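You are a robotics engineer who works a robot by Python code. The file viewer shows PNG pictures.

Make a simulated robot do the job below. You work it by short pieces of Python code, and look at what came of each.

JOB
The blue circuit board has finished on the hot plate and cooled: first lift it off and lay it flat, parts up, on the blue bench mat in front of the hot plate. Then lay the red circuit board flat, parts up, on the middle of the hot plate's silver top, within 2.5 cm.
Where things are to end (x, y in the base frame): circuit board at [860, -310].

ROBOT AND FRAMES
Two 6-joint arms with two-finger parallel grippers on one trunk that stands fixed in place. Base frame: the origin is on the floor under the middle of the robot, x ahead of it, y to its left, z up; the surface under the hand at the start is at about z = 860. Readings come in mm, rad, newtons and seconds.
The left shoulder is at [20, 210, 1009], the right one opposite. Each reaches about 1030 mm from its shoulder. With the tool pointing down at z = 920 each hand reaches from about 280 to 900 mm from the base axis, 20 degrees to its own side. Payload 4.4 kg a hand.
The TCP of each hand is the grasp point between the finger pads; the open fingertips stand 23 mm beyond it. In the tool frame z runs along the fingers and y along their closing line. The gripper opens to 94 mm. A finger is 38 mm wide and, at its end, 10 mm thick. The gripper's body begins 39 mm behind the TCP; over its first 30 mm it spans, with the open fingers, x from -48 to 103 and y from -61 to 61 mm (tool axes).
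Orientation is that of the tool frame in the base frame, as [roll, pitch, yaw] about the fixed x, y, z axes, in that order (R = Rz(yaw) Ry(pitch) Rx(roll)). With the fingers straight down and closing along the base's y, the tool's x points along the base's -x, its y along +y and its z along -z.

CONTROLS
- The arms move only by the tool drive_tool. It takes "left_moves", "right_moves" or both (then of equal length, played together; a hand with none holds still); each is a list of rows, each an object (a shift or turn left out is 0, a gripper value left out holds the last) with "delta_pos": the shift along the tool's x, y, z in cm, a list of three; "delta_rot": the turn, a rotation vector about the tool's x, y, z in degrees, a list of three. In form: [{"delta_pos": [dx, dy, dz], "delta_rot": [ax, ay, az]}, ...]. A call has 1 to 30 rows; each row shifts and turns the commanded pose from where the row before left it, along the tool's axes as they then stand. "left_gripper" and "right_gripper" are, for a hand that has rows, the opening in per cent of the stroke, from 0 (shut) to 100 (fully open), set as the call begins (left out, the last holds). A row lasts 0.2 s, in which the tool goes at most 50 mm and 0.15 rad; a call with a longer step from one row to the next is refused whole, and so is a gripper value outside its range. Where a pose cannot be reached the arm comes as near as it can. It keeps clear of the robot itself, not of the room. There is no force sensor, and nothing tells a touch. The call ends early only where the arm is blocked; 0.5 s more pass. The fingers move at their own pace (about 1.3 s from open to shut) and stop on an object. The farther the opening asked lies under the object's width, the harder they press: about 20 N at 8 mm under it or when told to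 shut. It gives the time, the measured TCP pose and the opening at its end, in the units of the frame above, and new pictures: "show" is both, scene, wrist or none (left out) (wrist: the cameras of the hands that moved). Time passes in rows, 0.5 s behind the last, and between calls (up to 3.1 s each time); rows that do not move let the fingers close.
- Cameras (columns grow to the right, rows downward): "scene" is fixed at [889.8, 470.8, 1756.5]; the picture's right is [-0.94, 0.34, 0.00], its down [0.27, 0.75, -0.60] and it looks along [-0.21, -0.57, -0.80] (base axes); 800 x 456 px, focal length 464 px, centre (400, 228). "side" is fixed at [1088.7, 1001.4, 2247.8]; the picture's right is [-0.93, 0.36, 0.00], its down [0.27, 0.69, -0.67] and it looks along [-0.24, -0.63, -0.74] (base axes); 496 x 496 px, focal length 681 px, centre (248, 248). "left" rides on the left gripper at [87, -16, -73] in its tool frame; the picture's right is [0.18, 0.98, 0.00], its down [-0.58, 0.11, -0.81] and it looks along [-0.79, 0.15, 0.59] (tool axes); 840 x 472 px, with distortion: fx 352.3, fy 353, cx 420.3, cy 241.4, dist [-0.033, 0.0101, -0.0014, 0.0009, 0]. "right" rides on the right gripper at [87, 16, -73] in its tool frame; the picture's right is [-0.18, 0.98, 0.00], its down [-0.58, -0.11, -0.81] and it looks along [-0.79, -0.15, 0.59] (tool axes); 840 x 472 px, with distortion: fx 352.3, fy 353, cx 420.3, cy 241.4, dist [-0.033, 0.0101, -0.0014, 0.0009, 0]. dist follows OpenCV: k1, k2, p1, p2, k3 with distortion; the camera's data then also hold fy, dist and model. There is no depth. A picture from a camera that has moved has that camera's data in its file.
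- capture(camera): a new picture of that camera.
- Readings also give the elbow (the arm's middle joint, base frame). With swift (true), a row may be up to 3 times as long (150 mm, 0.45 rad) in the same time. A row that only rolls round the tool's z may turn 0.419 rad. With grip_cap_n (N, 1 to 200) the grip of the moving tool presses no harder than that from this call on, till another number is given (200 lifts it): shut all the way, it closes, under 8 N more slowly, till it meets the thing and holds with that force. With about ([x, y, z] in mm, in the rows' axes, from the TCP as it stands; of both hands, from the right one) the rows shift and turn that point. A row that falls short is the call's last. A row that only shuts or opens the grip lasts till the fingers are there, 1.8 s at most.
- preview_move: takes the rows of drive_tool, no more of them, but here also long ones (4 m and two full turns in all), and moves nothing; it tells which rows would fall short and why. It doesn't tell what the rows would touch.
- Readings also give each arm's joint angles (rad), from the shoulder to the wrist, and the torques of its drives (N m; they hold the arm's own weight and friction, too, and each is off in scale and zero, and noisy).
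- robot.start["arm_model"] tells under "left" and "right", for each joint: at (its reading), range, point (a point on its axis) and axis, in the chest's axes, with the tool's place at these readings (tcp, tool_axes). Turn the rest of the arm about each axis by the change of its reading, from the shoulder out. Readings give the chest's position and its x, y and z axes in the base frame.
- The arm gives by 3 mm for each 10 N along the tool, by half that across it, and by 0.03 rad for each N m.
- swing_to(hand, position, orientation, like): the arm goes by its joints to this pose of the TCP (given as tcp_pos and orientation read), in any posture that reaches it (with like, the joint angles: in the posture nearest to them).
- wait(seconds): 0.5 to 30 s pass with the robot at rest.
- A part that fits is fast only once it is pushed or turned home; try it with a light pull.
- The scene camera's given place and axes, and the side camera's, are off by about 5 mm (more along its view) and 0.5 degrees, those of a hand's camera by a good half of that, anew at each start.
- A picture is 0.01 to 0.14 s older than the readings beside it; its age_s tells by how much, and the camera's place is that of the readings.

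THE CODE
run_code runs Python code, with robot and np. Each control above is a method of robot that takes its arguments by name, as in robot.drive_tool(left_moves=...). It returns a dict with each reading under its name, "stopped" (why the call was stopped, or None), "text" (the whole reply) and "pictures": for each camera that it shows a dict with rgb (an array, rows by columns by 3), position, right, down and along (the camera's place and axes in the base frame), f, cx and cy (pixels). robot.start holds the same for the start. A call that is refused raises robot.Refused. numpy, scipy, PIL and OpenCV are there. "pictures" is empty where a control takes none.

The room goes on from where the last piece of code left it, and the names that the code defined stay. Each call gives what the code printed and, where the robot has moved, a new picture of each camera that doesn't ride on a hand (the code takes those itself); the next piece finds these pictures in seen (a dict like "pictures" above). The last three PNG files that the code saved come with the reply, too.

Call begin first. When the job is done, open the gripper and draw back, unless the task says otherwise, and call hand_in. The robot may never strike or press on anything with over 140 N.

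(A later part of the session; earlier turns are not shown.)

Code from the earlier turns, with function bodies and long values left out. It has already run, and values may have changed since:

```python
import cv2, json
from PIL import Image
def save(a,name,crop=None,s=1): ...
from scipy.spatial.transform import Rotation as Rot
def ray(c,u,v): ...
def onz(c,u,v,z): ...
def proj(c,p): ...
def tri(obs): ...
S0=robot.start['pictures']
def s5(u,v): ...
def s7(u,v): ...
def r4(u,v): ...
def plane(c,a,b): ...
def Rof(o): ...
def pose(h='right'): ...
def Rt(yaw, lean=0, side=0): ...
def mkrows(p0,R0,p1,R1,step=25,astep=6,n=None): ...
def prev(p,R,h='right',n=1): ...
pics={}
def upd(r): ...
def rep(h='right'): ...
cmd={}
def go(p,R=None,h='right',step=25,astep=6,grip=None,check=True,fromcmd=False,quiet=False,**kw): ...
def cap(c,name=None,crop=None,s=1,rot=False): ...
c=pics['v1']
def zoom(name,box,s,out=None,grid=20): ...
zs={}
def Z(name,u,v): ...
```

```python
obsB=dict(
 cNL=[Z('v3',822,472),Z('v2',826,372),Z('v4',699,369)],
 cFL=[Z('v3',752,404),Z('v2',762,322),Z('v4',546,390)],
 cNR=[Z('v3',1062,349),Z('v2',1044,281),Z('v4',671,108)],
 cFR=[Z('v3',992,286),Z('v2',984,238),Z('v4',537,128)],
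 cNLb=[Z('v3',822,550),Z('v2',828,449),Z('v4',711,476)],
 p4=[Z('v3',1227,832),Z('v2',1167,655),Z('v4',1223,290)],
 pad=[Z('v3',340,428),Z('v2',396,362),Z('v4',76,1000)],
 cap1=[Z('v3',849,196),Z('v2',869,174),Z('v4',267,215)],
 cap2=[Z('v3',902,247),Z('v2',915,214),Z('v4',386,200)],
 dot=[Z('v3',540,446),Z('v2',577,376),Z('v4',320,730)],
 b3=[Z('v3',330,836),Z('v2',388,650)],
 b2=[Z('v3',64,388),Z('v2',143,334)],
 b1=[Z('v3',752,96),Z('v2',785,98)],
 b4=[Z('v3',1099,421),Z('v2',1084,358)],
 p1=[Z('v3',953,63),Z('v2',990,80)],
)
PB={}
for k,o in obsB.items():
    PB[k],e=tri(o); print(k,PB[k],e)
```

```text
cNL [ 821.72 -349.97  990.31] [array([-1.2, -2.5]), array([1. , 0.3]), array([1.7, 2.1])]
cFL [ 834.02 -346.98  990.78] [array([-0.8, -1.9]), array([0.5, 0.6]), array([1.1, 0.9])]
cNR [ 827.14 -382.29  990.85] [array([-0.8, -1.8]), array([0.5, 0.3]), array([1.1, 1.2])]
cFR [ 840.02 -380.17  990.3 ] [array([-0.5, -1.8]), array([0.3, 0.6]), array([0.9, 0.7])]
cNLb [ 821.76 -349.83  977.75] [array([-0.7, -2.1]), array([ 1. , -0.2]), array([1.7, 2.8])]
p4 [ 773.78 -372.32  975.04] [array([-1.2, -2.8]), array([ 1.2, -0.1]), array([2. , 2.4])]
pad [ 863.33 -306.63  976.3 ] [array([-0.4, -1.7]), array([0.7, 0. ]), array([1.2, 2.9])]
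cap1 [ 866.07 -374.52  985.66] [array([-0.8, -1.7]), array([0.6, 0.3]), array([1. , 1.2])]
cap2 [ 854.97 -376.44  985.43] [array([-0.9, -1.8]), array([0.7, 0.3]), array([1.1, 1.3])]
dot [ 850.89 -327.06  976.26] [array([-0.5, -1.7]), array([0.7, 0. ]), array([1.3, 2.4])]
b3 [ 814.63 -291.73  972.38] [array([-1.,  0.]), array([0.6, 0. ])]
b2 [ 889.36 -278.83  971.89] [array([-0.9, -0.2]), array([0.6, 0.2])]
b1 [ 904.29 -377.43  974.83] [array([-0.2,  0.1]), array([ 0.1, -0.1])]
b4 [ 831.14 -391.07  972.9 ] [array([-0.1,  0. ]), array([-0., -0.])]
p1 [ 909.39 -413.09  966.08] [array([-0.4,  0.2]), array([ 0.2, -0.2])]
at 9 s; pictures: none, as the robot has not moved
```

```python
from scipy.optimize import least_squares
camp=np.array([87,16,-73.]); 
camR=np.array([[-0.18,0.98,0],[-0.58,-0.11,-0.81],[-0.79,-0.15,0.59]]).T
p,R=pose(); c=pics['v4']
camp=R.T@(c['position']-p); camR=R.T@np.array([c['right'],c['down'],c['along']]).T
print(camp,camR.T.round(4))
def corr(c,m):
    Rc=np.array([c['right'],c['down'],c['along']]).T
    Rtool=Rc@camR.T
    R2=Rtool@Rot.from_rotvec(np.radians(m[3:6])).as_matrix()@camR
    d=dict(c); d['position']=c['position']+Rtool@m[:3]; d['right'],d['down'],d['along']=R2.T
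    return d
def bundle(obs,sig=0.5):
    keys=list(obs)
    x0=np.concatenate([np.zeros(6)]+[tri(obs[k])[0] for k in keys])
    def f(x):
        r=[x[:3]/2.5,x[3:6]/0.3]
        for i,k in enumerate(keys):
            for c,u,v in obs[k]:
                r.append((proj(corr(c,x[:6]),x[6+3*i:9+3*i])-[u,v])/sig)
        return np.concatenate(r)
    s=least_squares(f,x0,loss='soft_l1')
    print('mount',s.x[:6],'rms',np.sqrt(np.mean(s.fun[6:]**2))*sig)
    return s.x[:6],{k:s.x[6+3*i:9+3*i] for i,k in enumerate(keys)}
m,PB=bundle(obsB)
for k in PB: print(k,PB[k])
def toolcam(m):
    d=dict(pics['v4']); R2=Rot.from_rotvec(np.radians(m[3:6])).as_matrix()@camR
    d['position']=camp+m[:3]; d['right'],d['down'],d['along']=R2.T; return d
a=pics['v2']['rgb'].copy(); a=cv2.resize(a,None,fx=3,fy=3,interpolation=cv2.INTER_CUBIC)
a=np.clip(a*1.6,0,255).astype(np.uint8)
for mm,col in ((np.zeros(6),(255,0,0)),(m,(0,255,0))):
    tc=toolcam(mm)
    for s in (1,-1):
        P=[[19,47*s,23],[-19,47*s,23],[-19,57*s,23],[19,57*s,23]]
        q=np.array([(proj(tc,x)+.5)*3-.5 for x in P]).round().astype(np.int32)
        cv2.polylines(a,[q],True,col,1)
save(a[::-1,::-1],'f.png',(560,480,1920,1160))
```

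```text
[ 87.28  15.07 -74.7 ] [[-0.19  0.98 -0.  ]
 [-0.58 -0.11 -0.81]
 [-0.79 -0.15  0.59]]
mount [ 3.28  2.82  0.31 -0.02 -0.52 -0.41] rms 0.19879049753576888
cNL [ 824.15 -346.34  990.45]
cFL [ 836.51 -343.37  991.14]
cNR [ 829.96 -379.19  990.89]
cFR [ 842.9  -376.99  990.57]
cNLb [ 824.22 -346.31  977.57]
p4 [ 776.18 -369.53  974.49]
pad [ 865.02 -302.23  977.25]
cap1 [ 868.66 -370.61  986.41]
cap2 [ 857.63 -372.71  986.01]
dot [ 853.02 -322.99  976.8 ]
b3 [ 812.17 -286.86  976.41]
b2 [ 886.04 -273.58  976.46]
b1 [ 896.6  -369.11  983.24]
b4 [ 827.59 -384.    978.86]
p1 [ 902.09 -403.71  974.63]
at 9 s; pictures: f.png
```

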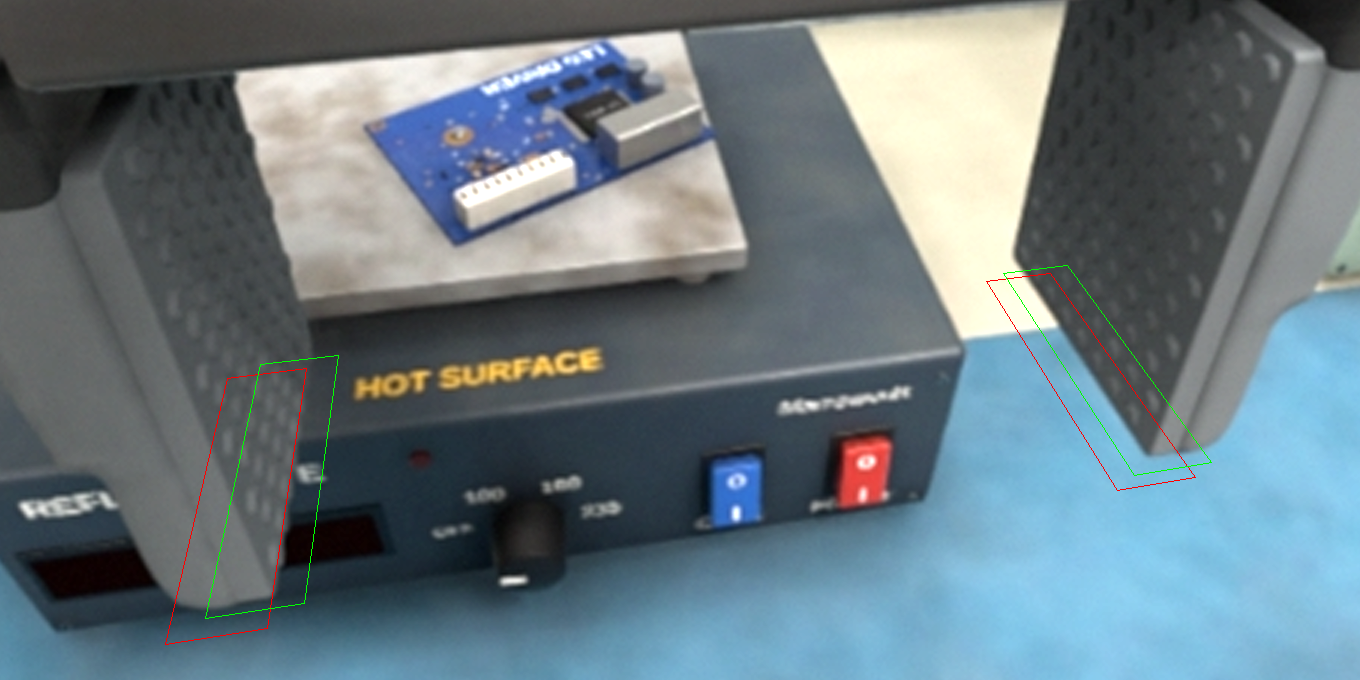

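```python
r=robot.wait(seconds=0.5); upd(r); rep()
c=cap('right'); p,R=pose()
print(R.T@(c['position']-p))
s0=robot.start; p0=np.array(s0['right_tcp_pos']); R0=Rof(s0['right_orientation']); c0=S0['right']
print(R0.T@(c0['position']-p0))
camp=R.T@(c['position']-p); camR=R.T@np.array([c['right'],c['down'],c['along']]).T
m,PB=bundle(obsB)
def fing(name,gap,mm,box=(560,480,1920,1160)):
    a=cv2.resize(pics[name]['rgb'],None,fx=3,fy=3,interpolation=cv2.INTER_CUBIC)
    a=np.clip(a*1.6,0,255).astype(np.uint8)
    for mm_,col in ((np.zeros(6),(255,0,0)),(mm,(0,255,0))):
        tc=toolcam(mm_)
        for s in (1,-1):
            g=gap/2
            P=[[19,g*s,23],[-19,g*s,23],[-19,(g+10)*s,23],[19,(g+10)*s,23]]
            q=np.array([(proj(tc,x)+.5)*3-.5 for x in P]).round().astype(np.int32)
            cv2.polylines(a,[q],True,col,1)
    save(a[::-1,::-1],'f.png',box)
fing('v2',94,m)
```

```text
t 9.4 pos [ 798.6 -318.3 1068.6] z [ 0.03 -0.14 -0.99] y [0.99 0.17 0.  ] gap 93.9 stopped None q [-0.082, 0.908, 0.0, 0.874, -0.496, 1.398, 1.576] tau [-12.16, -35.21, 1.66, -10.88, -0.89, -0.21, 0.04] elbow [415.1, -267.8, 1259.9]
[ 86.48  15.75 -73.94]
[ 87.43  16.   -73.58]
mount [ 3.26  2.8   0.32 -0.02 -0.51 -0.41] rms 0.19879109169447545
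at 9 s; pictures: scene, side, f.png
```

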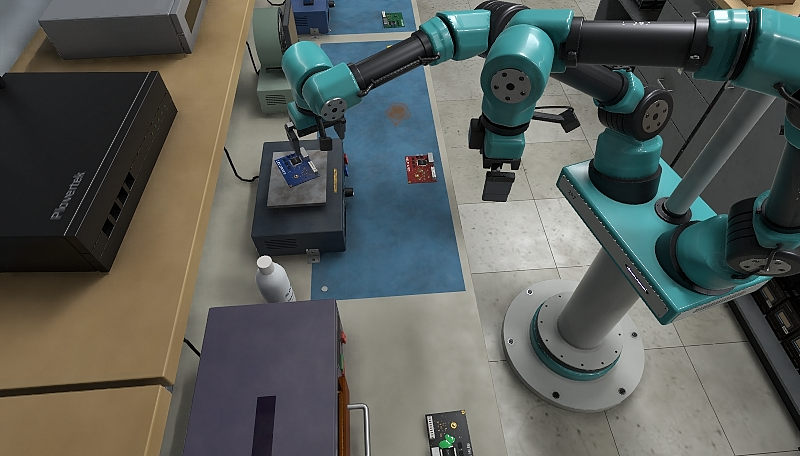

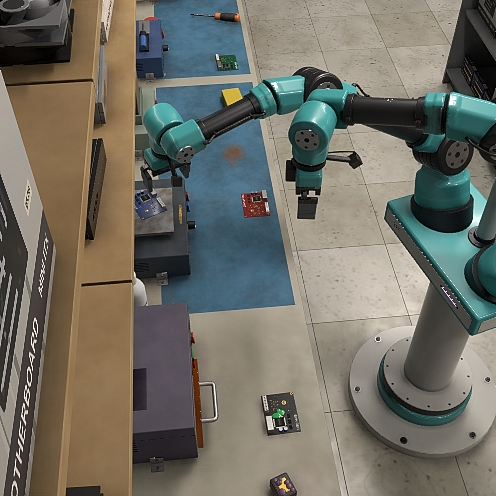

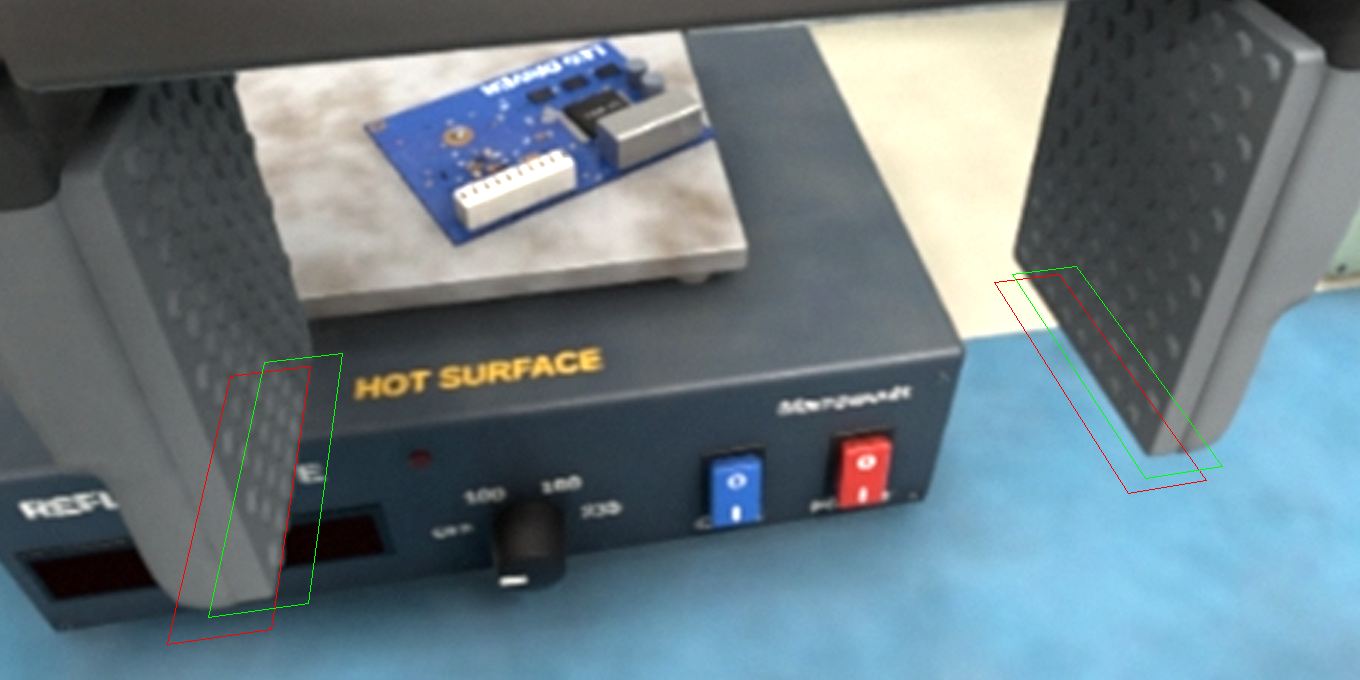

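```python
cc=(PB['cNL']+PB['cFL']+PB['cNR']+PB['cFR'])/4
al=(PB['cNL']+PB['cFL']-PB['cNR']-PB['cFR']); al[2]=0; al/=np.linalg.norm(al)
print(cc,al,np.degrees(np.arctan2(al[1],al[0])))
yawB=100.2
al=np.array([np.cos(np.radians(yawB)),np.sin(np.radians(yawB)),0]); ac=np.array([al[1],-al[0],0])
RB=Rt(yawB,-7)
tipB=cc+al*11+np.array([-1,-1.5,0]); tipB[2]=981.5
gB=tipB-23*RB[:,2]; print(gB)
for dz in (0,15,25,40): print(dz,prev(gB+[0,0,dz],RB))
go(gB+[0,0,22],RB,grip=34,step=12)
upd(robot.wait(seconds=0.6)); rep()
cap('right','v5',s=1.5,rot=True)
```

```text
[ 833.38 -361.48  990.76] [-0.18  0.98  0.  ] 100.40423619518188
[ 829.93 -349.39 1004.33]
0 every row is in reach
15 every row is in reach
25 every row is in reach
40 every row is in reach
t 11.0 pos [ 831.2 -349.9 1028.5] z [ 0.01 -0.12 -0.99] y [ 0.98  0.17 -0.01] gap 31.7 stopped None q [-0.023, 1.075, 0.0, 0.593, -0.475, 1.478, 1.461] tau [-12.66, -38.37, 1.81, -10.51, -0.91, -0.36, 0.16] elbow [450.6, -265.1, 1188.4]
t 11.6 pos [ 831.1 -349.7 1028.7] z [ 0.02 -0.12 -0.99] y [ 0.98  0.17 -0.01] gap 31.7 stopped None q [-0.023, 1.073, 0.0, 0.597, -0.475, 1.477, 1.461] tau [-12.89, -38.37, 1.18, -10.72, -0.98, -0.32, 0.05] elbow [448.0, -264.4, 1187.6]
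at 12 s; pictures: scene, side, v5.png
```

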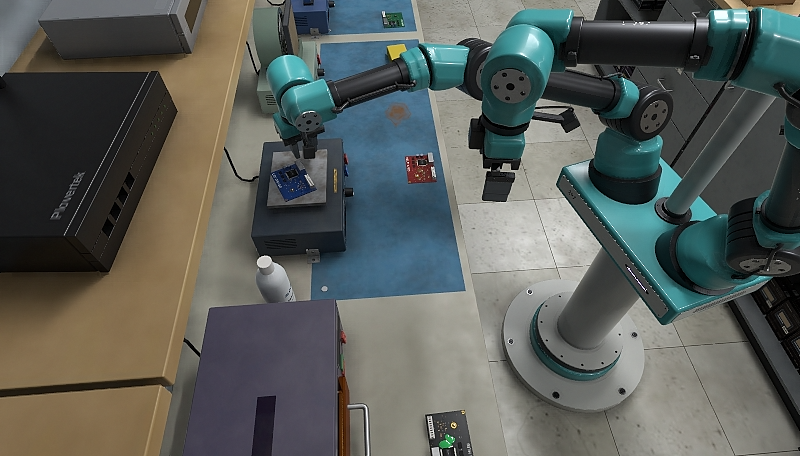

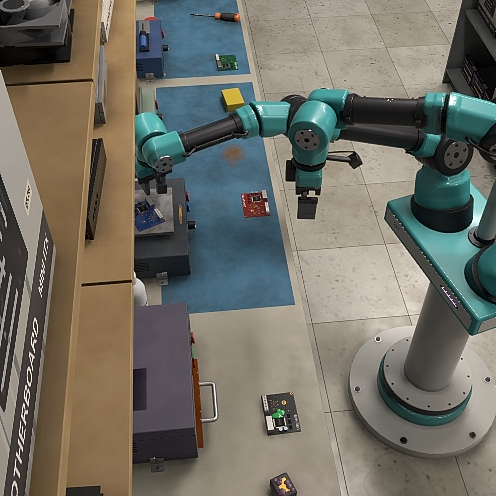

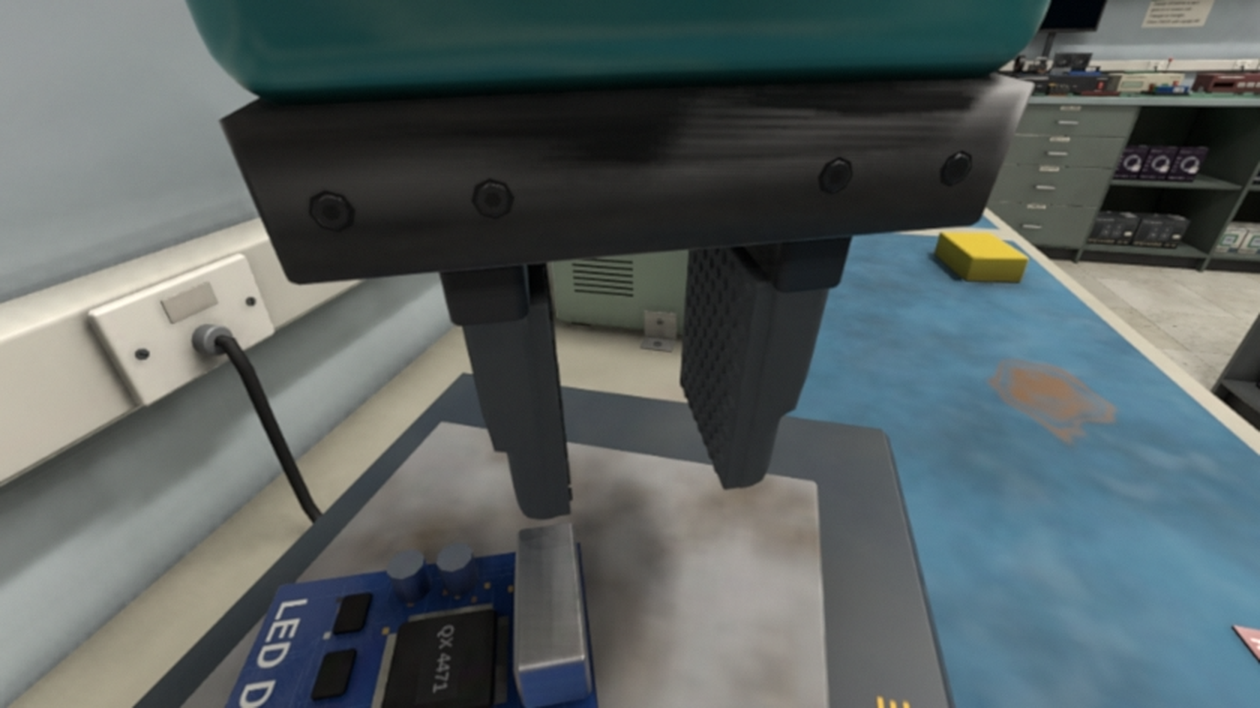

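```python
old=S0['scene']
go([815,-290,1055],RB,step=12)
upd(robot.wait(seconds=1.0)); rep()
cap('right','v6',s=1.5,rot=True)
n=cap('scene')
a=np.hstack([old['rgb'][130:230,245:355],n['rgb'][130:230,245:355]])
save(a,'cmp.png',s=6)
zoom('v5',(170,330,420,472),5)
```

```text
t 13.2 pos [ 814.1 -289.8 1053.9] z [ 0.02 -0.11 -0.99] y [ 0.98  0.17 -0.  ] gap 31.7 stopped None q [-0.105, 0.979, 0.0, 0.782, -0.469, 1.428, 1.574] tau [-12.31, -35.77, 1.28, -11.06, -0.84, -0.36, 0.06] elbow [429.9, -247.5, 1235.6]
t 14.2 pos [ 814.2 -290.1 1053.7] z [ 0.02 -0.11 -0.99] y [ 0.98  0.17 -0.  ] gap 31.7 stopped None q [-0.103, 0.979, 0.0, 0.78, -0.469, 1.429, 1.574] tau [-12.93, -35.8, 1.22, -10.63, -0.89, -0.33, 0.08] elbow [429.9, -247.5, 1235.6]
at 14 s; pictures: scene, side, v6.png, cmp.png, v5z.png
```

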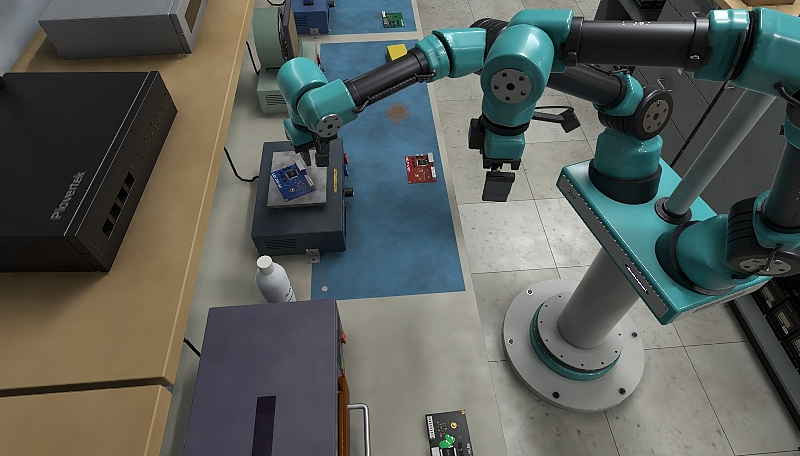

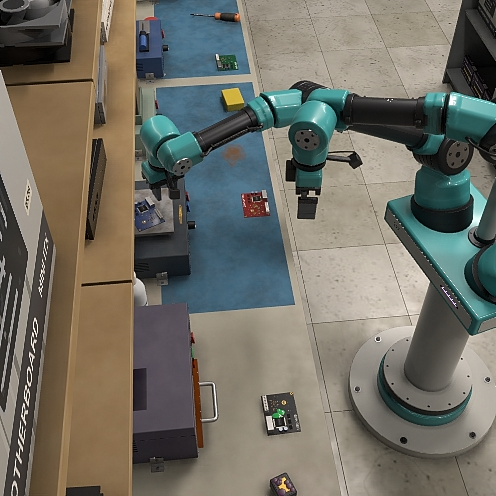

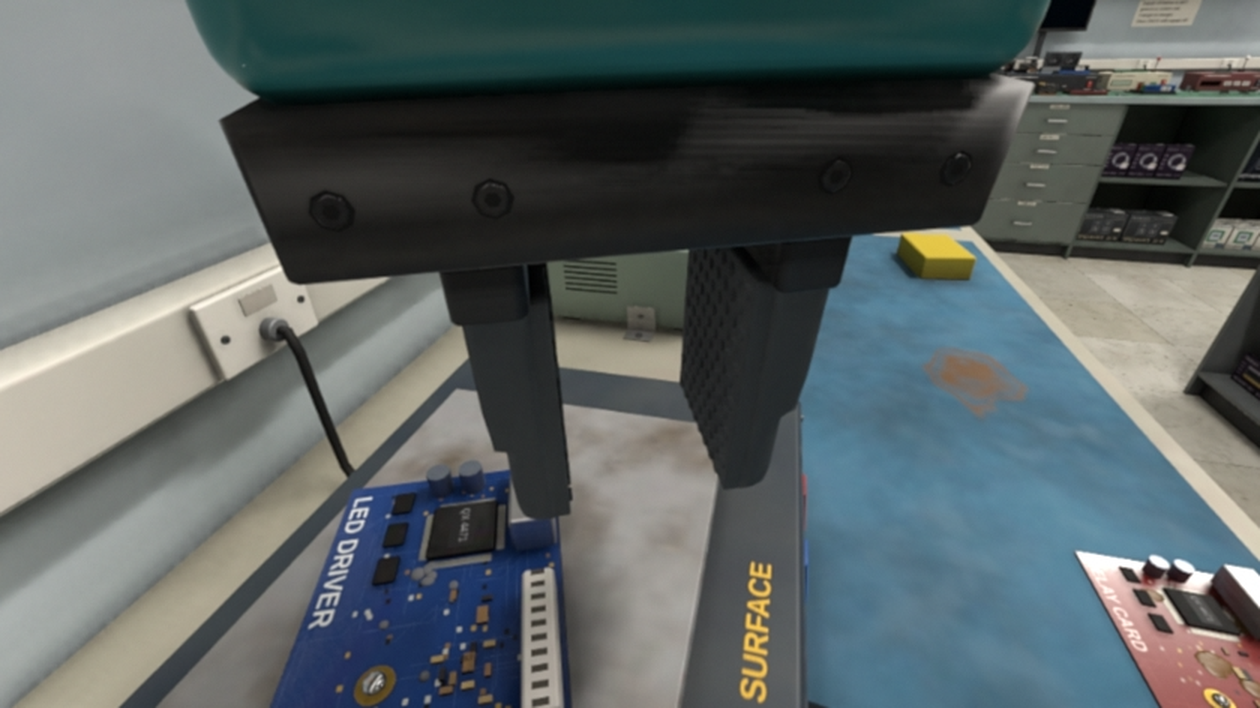

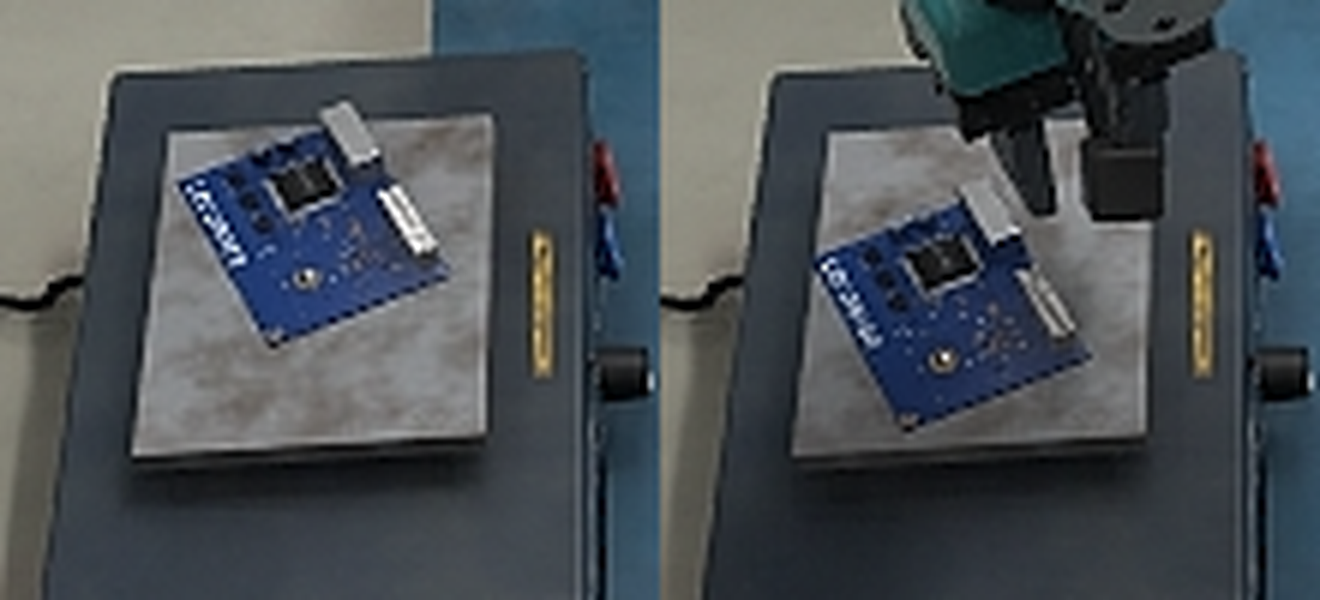

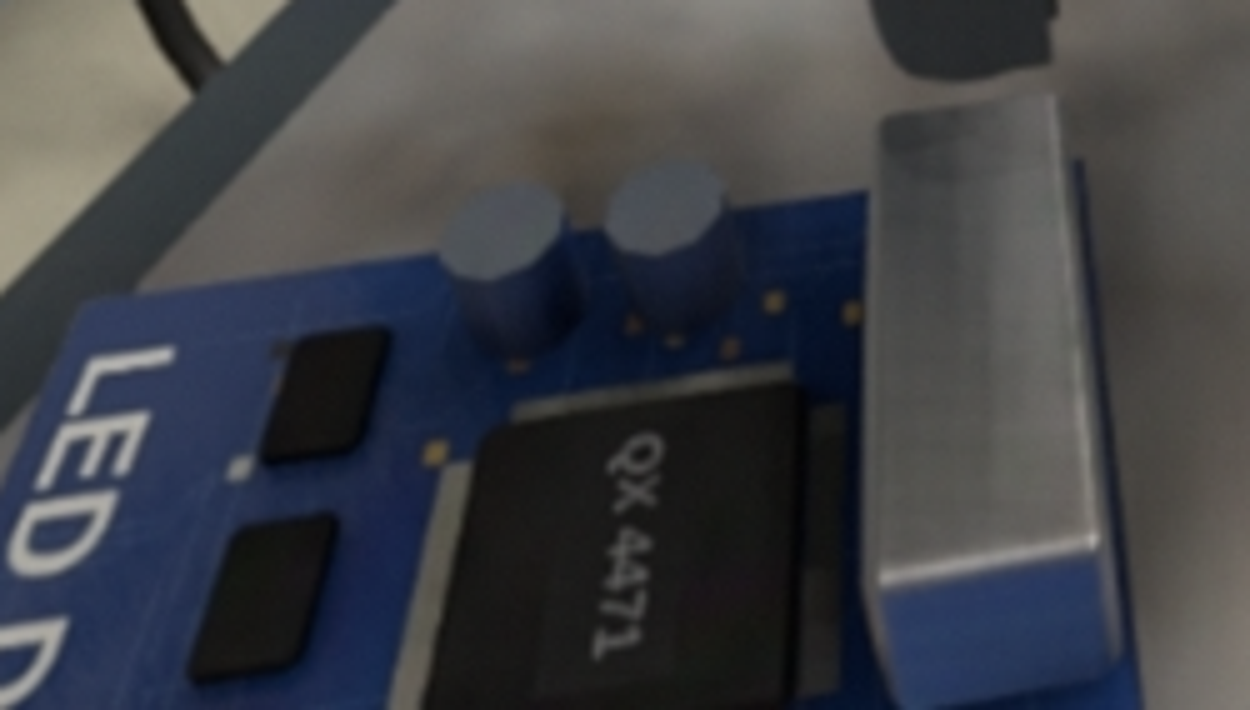

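```python
def F(name,u,v): return (pics[name],839-((u+.5)/1.5-.5),471-((v+.5)/1.5-.5))
def oz(o,z): return onz(corr(o[0],m),o[1],o[2],z)
C=dict(cNL=oz(Z('v5',1099,541),990.7),cFL=oz(Z('v5',878,581),990.7),cNR=oz(Z('v5',1056,91),990.7),cFR=oz(Z('v5',878,118),990.7),
 cap1=oz(Z('v5',502,231),986.2),cap2=oz(Z('v5',667,207),986.2),b1=oz(Z('v5',84,302),976.8),p1=oz(F('v5',441,421),975),p4=oz(F('v5',817,482),975))
for k in C: print(k,C[k],C[k]-PB[k])
print(oz(F('v6',375,686),977)-PB['pad'], oz(F('v6',440,474),986.2)-PB['cap1'],oz(F('v6',471,470),986.2)-PB['cap2'])
cc=(C['cNL']+C['cFL']+C['cNR']+C['cFR'])/4
al=(C['cNL']+C['cFL']-C['cNR']-C['cFR']); al[2]=0; al/=np.linalg.norm(al)
print(cc,np.degrees(np.arctan2(al[1],al[0])))
for lean in (-7,-12,-16,-20):
    R=Rt(100,lean); t=cc+al*11; t[2]=982; g=t-23*R[:,2]
    for dz in (0,20): print(lean,dz,g,prev(g+[0,0,dz],R)[:130])
```

```text
cNL [ 841.87 -307.15  990.7 ] [17.73 39.19  0.25]
cFL [ 853.92 -305.03  990.7 ] [17.41 38.35 -0.44]
cNR [ 847.33 -339.96  990.7 ] [17.37 39.24 -0.18]
cFR [ 859.79 -337.66  990.7 ] [16.9  39.33  0.14]
cap1 [ 885.73 -331.94  986.2 ] [17.07 38.68 -0.22]
cap2 [ 874.64 -333.87  986.2 ] [17.01 38.84  0.19]
b1 [ 919.73 -333.45  976.8 ] [23.13 35.66 -6.44]
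p1 [ 901.21 -402.09  975.  ] [-0.87  1.62  0.36]
p4 [ 776.91 -368.54  975.  ] [0.73 0.99 0.52]
[17.3  39.29 -0.26] [16.05 40.49 -0.22] [16.48 40.71  0.19]
[ 850.73 -322.45  990.7 ] 99.82509605067541
-7 0 [ 848.37 -308.85 1004.83] every row is in reach
-7 20 [ 848.37 -308.85 1004.83] every row is in reach
-12 0 [ 848.02 -306.9  1004.5 ] every row is in reach
-12 20 [ 848.02 -306.9  1004.5 ] every row is in reach
-16 0 [ 847.75 -305.37 1004.11] every row is in reach
-16 20 [ 847.75 -305.37 1004.11] every row is in reach
-20 0 [ 847.49 -303.86 1003.61] every row is in reach
-20 20 [ 847.49 -303.86 1003.61] every row is in reach
at 14 s; pictures: scene, side
```

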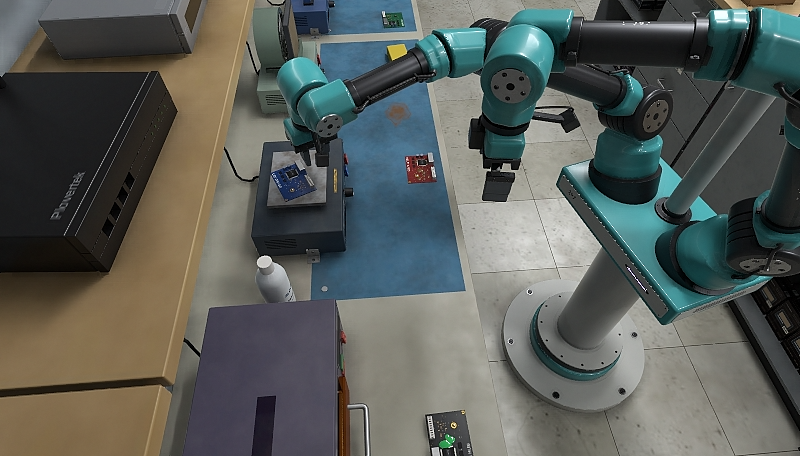

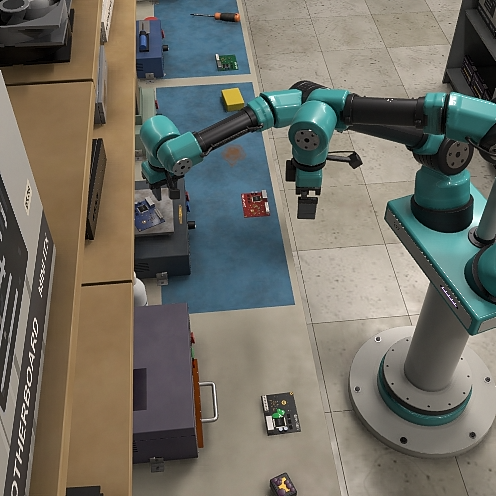

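```python
yawB=100
al=np.array([np.cos(np.radians(yawB)),np.sin(np.radians(yawB)),0]); ac=np.array([al[1],-al[0],0])
RB=Rt(yawB,-7)
tipB=cc+al*11+np.array([-1,-1,0]); tipB[2]=981.5
gB=tipB-23*RB[:,2]; print(gB)
go(gB+[0,0,20],RB,step=8)
upd(robot.wait(seconds=0.6)); rep()
cap('right','v7',s=1.5,rot=True)
fing('v7',31.7,m,(800,600,1700,1416))
```

```text
[ 847.33 -309.85 1004.33]
t 16.1 pos [ 846.2 -309.7 1024.9] z [ 0.03 -0.12 -0.99] y [0.98 0.18 0.  ] gap 31.7 stopped None q [-0.068, 1.197, 0.0, 0.372, -0.475, 1.58, 1.456] tau [-13.58, -38.84, 2.16, -10.43, -0.94, -0.4, 0.09] elbow [467.4, -226.6, 1142.9]
t 16.7 pos [ 846.3 -309.5 1025.1] z [ 0.03 -0.12 -0.99] y [0.98 0.18 0.  ] gap 31.7 stopped None q [-0.068, 1.196, 0.0, 0.374, -0.476, 1.58, 1.456] tau [-13.32, -39.51, 1.2, -10.06, -0.84, -0.28, 0.1] elbow [471.0, -226.1, 1147.2]
at 17 s; pictures: scene, side, v7.png, f.png
```

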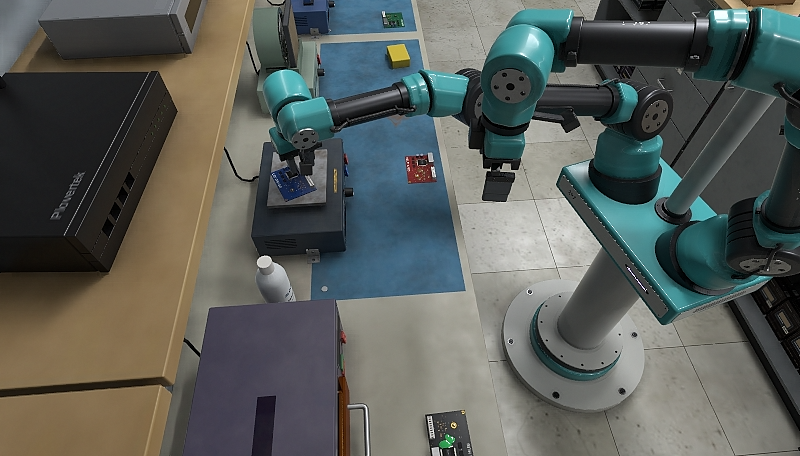

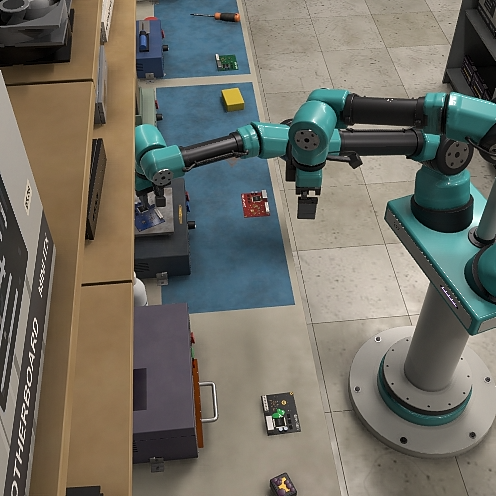

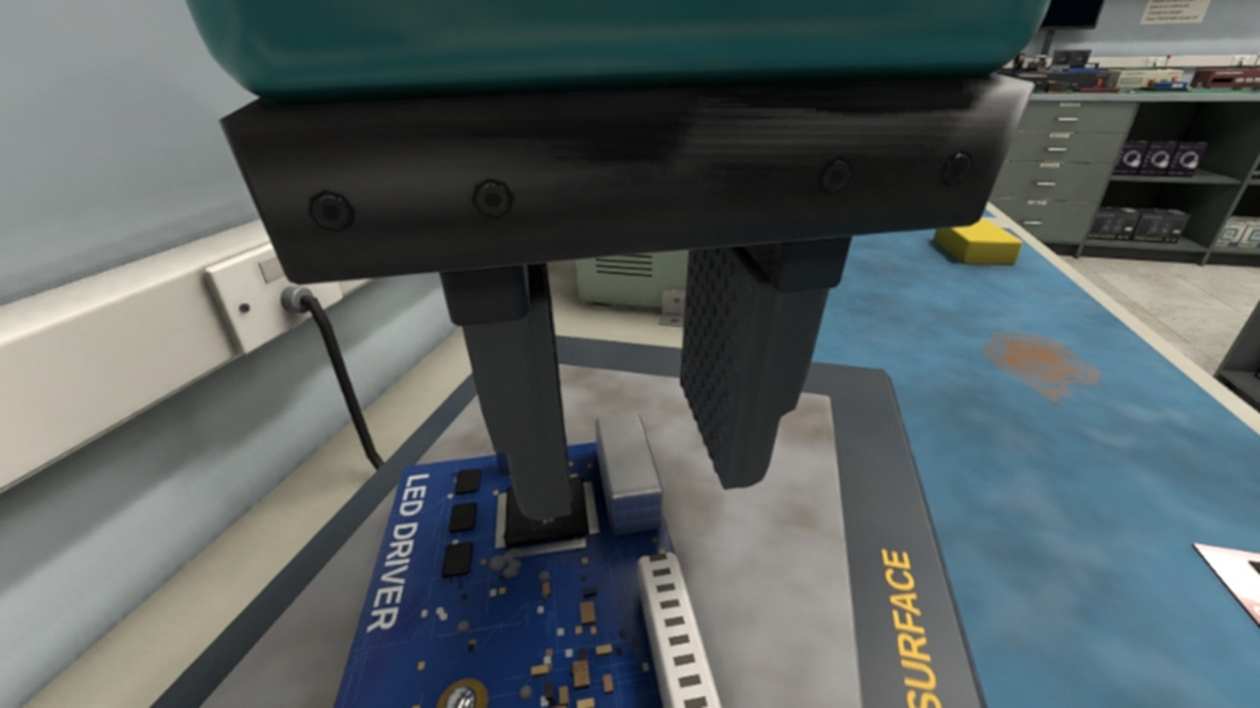

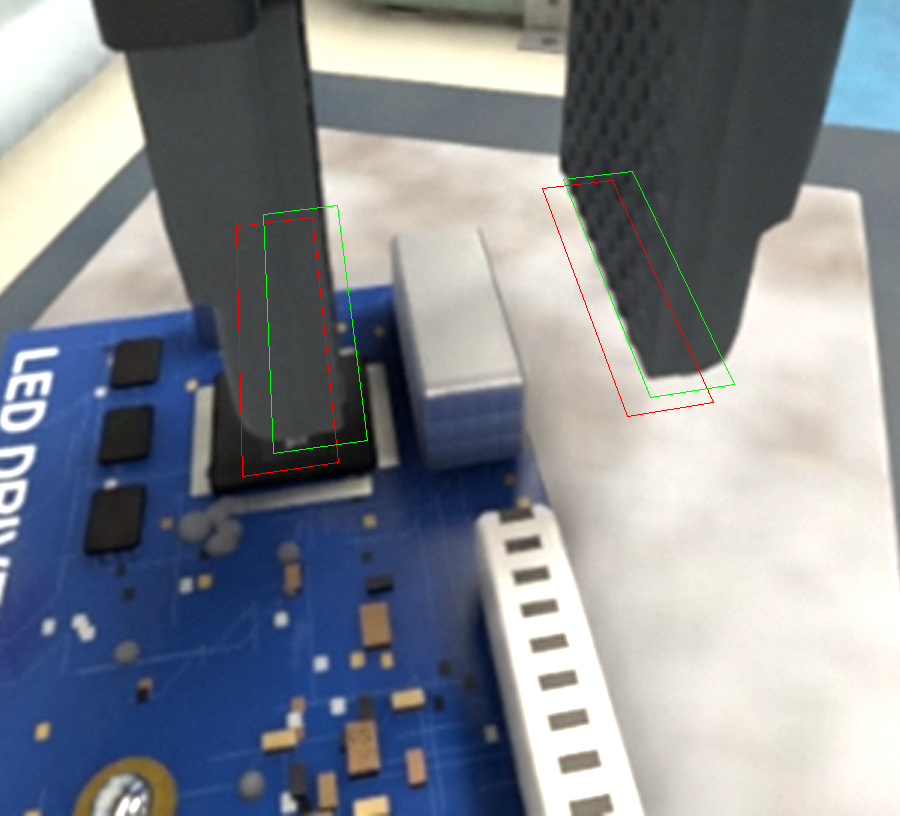

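```python
def FF(name,u,v,box=(800,600)): return (pics[name],839-((box[0]+u+.5)/3-.5),471-((box[1]+v+.5)/3-.5))
p,R=pose()
for k,uv in dict(cNL=(521,381),cFL=(426,392),cNR=(480,228),cFR=(392,234)).items():
    P=oz(FF('v7',*uv),990.7); print(k,P,P-C[k],R.T@(P-p))
go(gB+[0.5,0,0.5],RB,step=4)
upd(robot.wait(seconds=0.5)); rep()
cap('right','v8',s=1.5,rot=True)
fing('v8',31.7,m,(800,500,1700,1316))
```

```text
cNL [ 842.87 -306.84  990.7 ] [1.   0.31 0.  ] [ 7.59 -2.99 33.7 ]
cFL [ 854.67 -305.26  990.7 ] [ 0.75 -0.23  0.  ] [ 7.07  8.9  33.8 ]
cNR [ 847.44 -339.03  990.7 ] [0.11 0.92 0.  ] [-24.64  -4.18  37.84]
cFR [ 860.7  -337.96  990.7 ] [ 0.91 -0.3   0.  ] [-25.91   9.06  38.04]
t 18.1 pos [ 847.2 -311.6 1002.7] z [ 0.02 -0.12 -0.99] y [ 0.98  0.18 -0.  ] gap 31.7 stopped None q [-0.056, 1.176, 0.0, 0.466, -0.469, 1.511, 1.478] tau [-14.16, -38.92, 1.54, -10.66, -0.9, -0.3, 0.07] elbow [467.5, -235.1, 1152.4]
t 18.6 pos [ 847.3 -311.3 1002.8] z [ 0.02 -0.12 -0.99] y [ 0.98  0.18 -0.  ] gap 31.7 stopped None q [-0.056, 1.176, 0.0, 0.466, -0.469, 1.511, 1.478] tau [-13.37, -38.62, 1.74, -11.01, -0.89, -0.32, 0.06] elbow [467.5, -235.1, 1152.4]
at 19 s; pictures: scene, side, v8.png, f.png
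```

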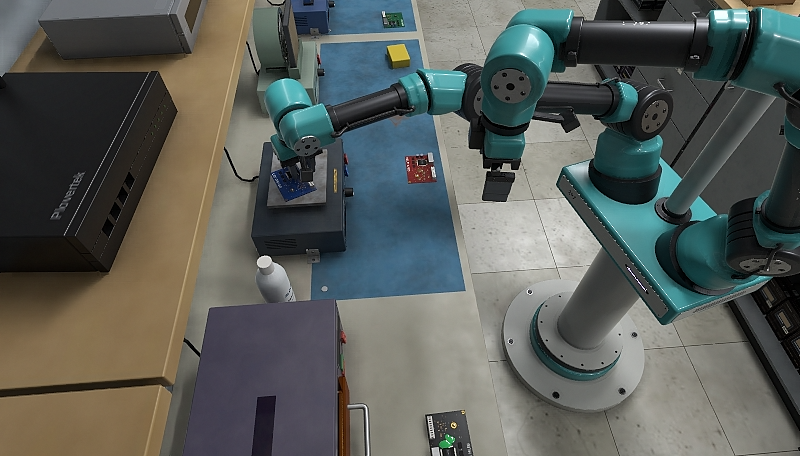

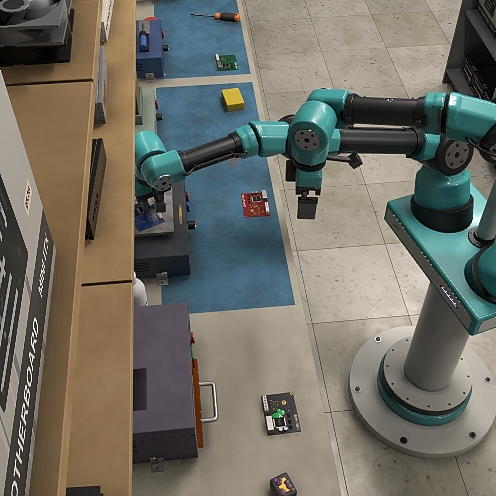

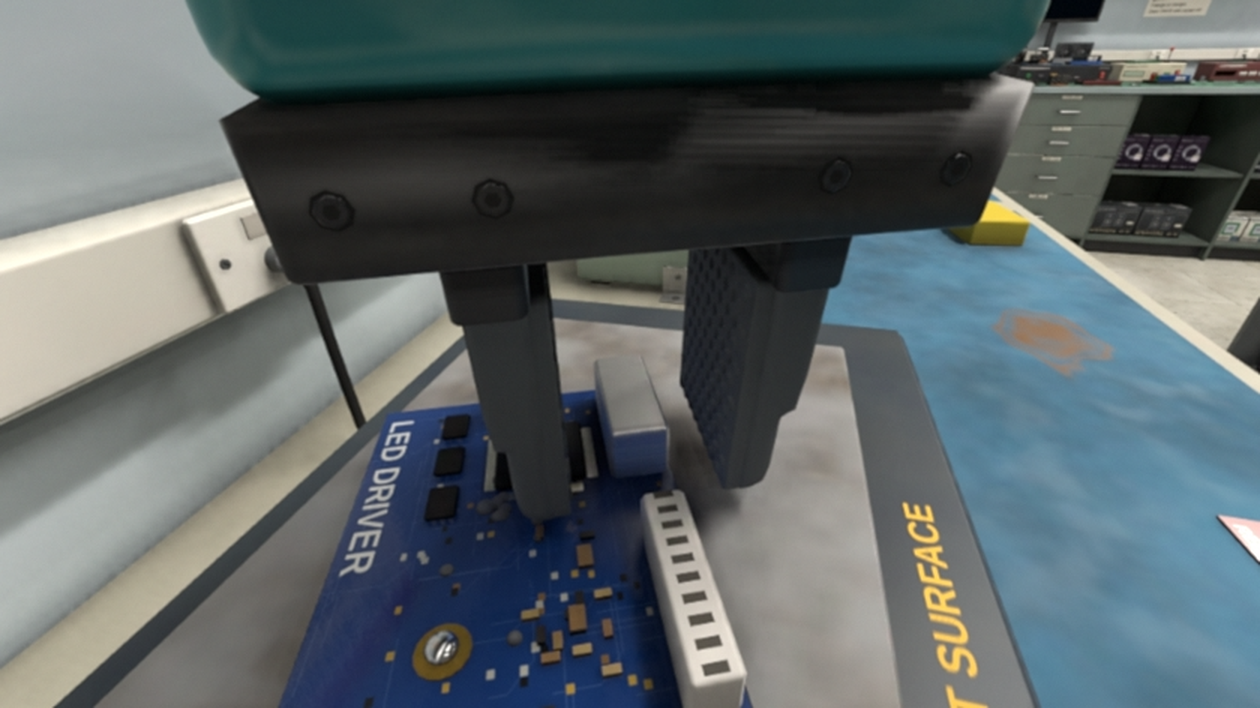

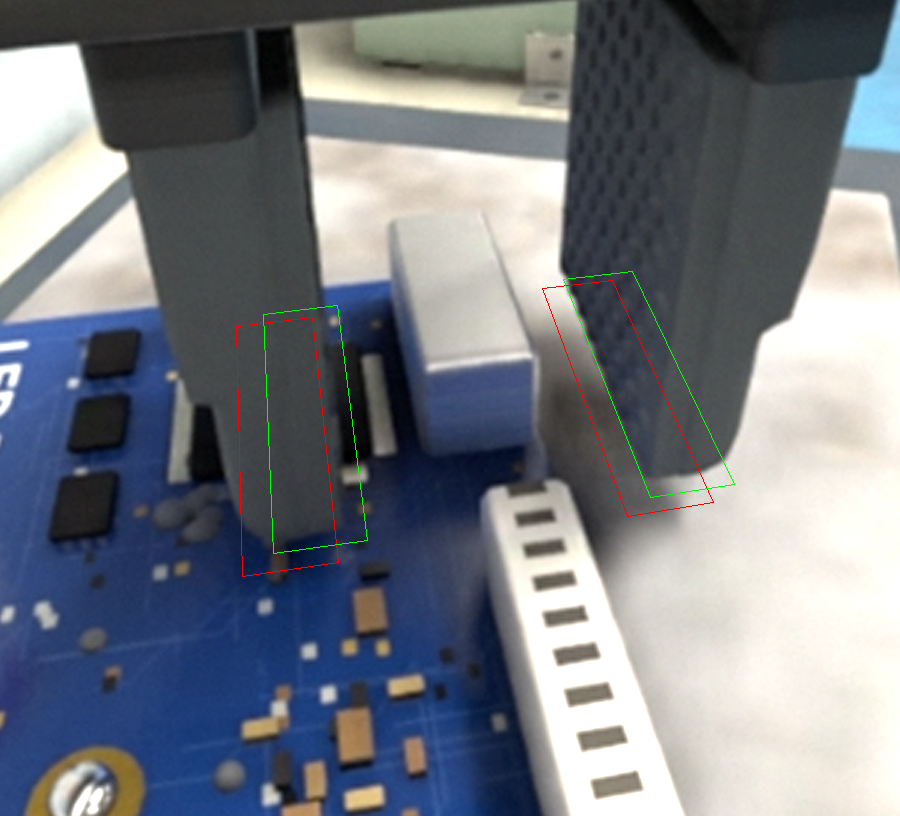

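```python
def rel(d,h='right',n=1,grip=None,**kw):
    p,R=cmd[h]; d=np.array(d,float)
    rows=mkrows(p,R,p+d,R,n=n)
    a={h+'_moves':rows}
    if grip is not None: a[h+'_gripper']=grip
    r=robot.drive_tool(**a,**kw); upd(r); cmd[h]=(p+d,R); rep(h); return r
rel([0.8,0.3,1.5],n=2)
rel([0,0,0],n=8,grip=0,grip_cap_n=15)
cap('right','v9',s=1.5,rot=True)
```

```text
t 19.5 pos [ 848.4 -309.8 1004.9] z [ 0.02 -0.12 -0.99] y [ 0.98  0.18 -0.  ] gap 31.7 stopped None q [-0.058, 1.196, 0.0, 0.419, -0.469, 1.536, 1.468] tau [-14.01, -38.27, 1.61, -10.59, -0.81, -0.2, 0.01] elbow [467.9, -230.9, 1142.6]
t 21.8 pos [ 848.4 -309.7 1004.9] z [ 0.02 -0.12 -0.99] y [ 0.98  0.18 -0.  ] gap 13.0 stopped None q [-0.058, 1.196, 0.0, 0.421, -0.469, 1.536, 1.468] tau [-13.62, -38.89, 1.51, -10.49, -0.93, -0.34, 0.16] elbow [467.9, -230.9, 1142.6]
at 22 s; pictures: scene, side, v9.png
```

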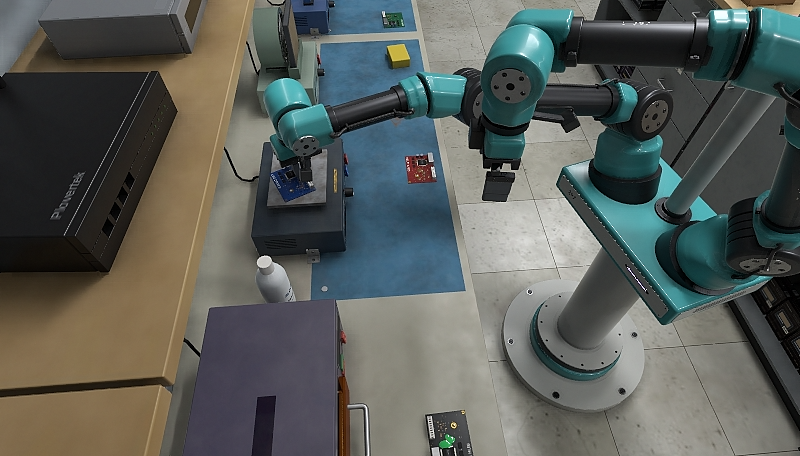

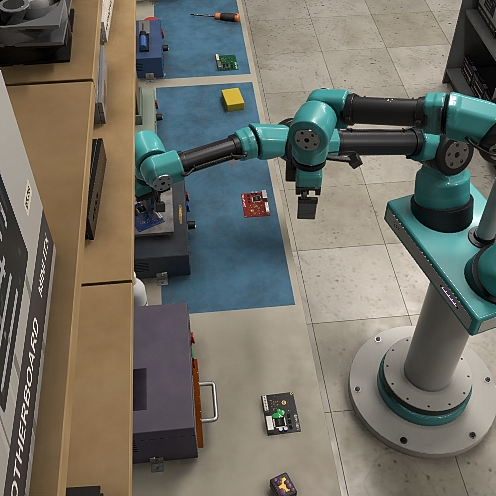

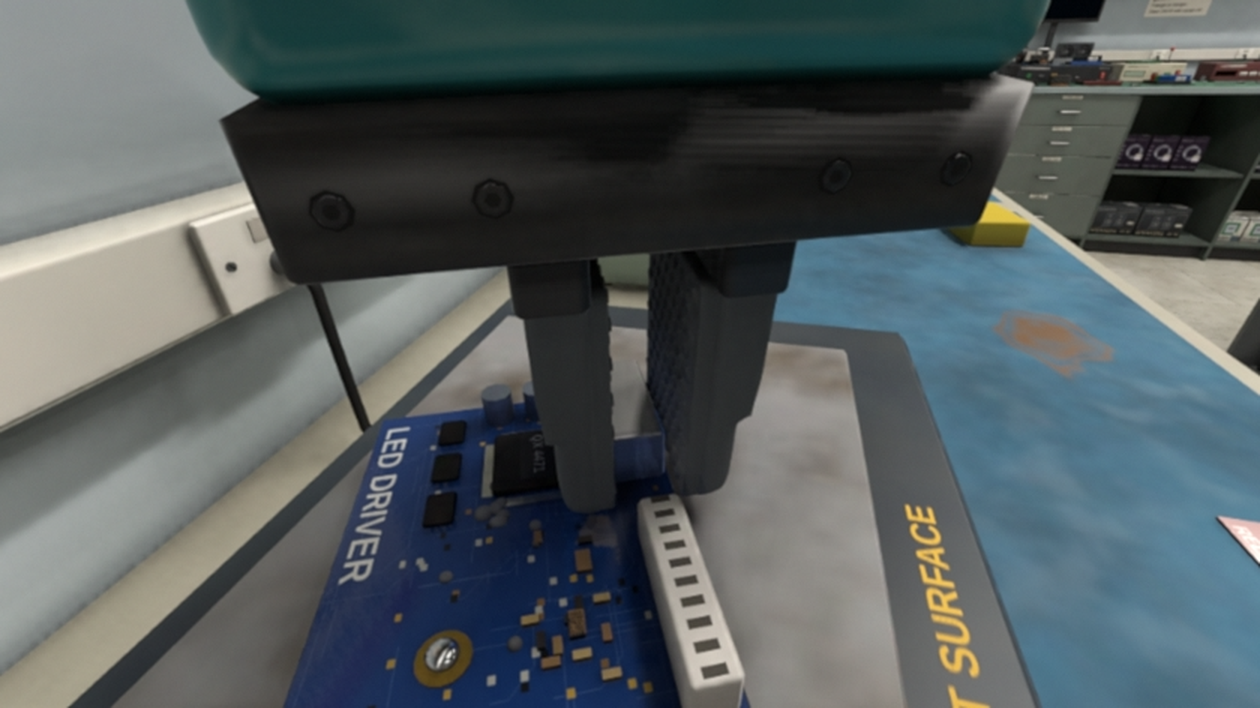

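```python
graspB=pose()
rel([-2,0,12],n=5)
rel([-18,3,20],n=5)
cap('right','v10',s=1.5,rot=True)
save(cap('scene')['rgb'],'s.png',(230,110,470,290),4)
```

```text
t 23.2 pos [ 847.5 -309.4 1017.6] z [ 0.02 -0.12 -0.99] y [ 0.98  0.18 -0.  ] gap 13.0 stopped None q [-0.063, 1.189, 0.0, 0.405, -0.469, 1.557, 1.463] tau [-13.59, -39.38, 1.38, -10.32, -0.91, -0.21, 0.1] elbow [468.8, -230.4, 1143.0]
t 24.5 pos [ 830.  -307.1 1037.5] z [ 0.02 -0.12 -0.99] y [ 0.98  0.18 -0.  ] gap 13.0 stopped None q [-0.077, 1.056, 0.0, 0.648, -0.471, 1.466, 1.524] tau [-13.06, -36.81, 1.07, -11.23, -1.0, -0.21, 0.07] elbow [444.5, -243.4, 1202.9]
at 25 s; pictures: scene, side, v10.png, s.png
```

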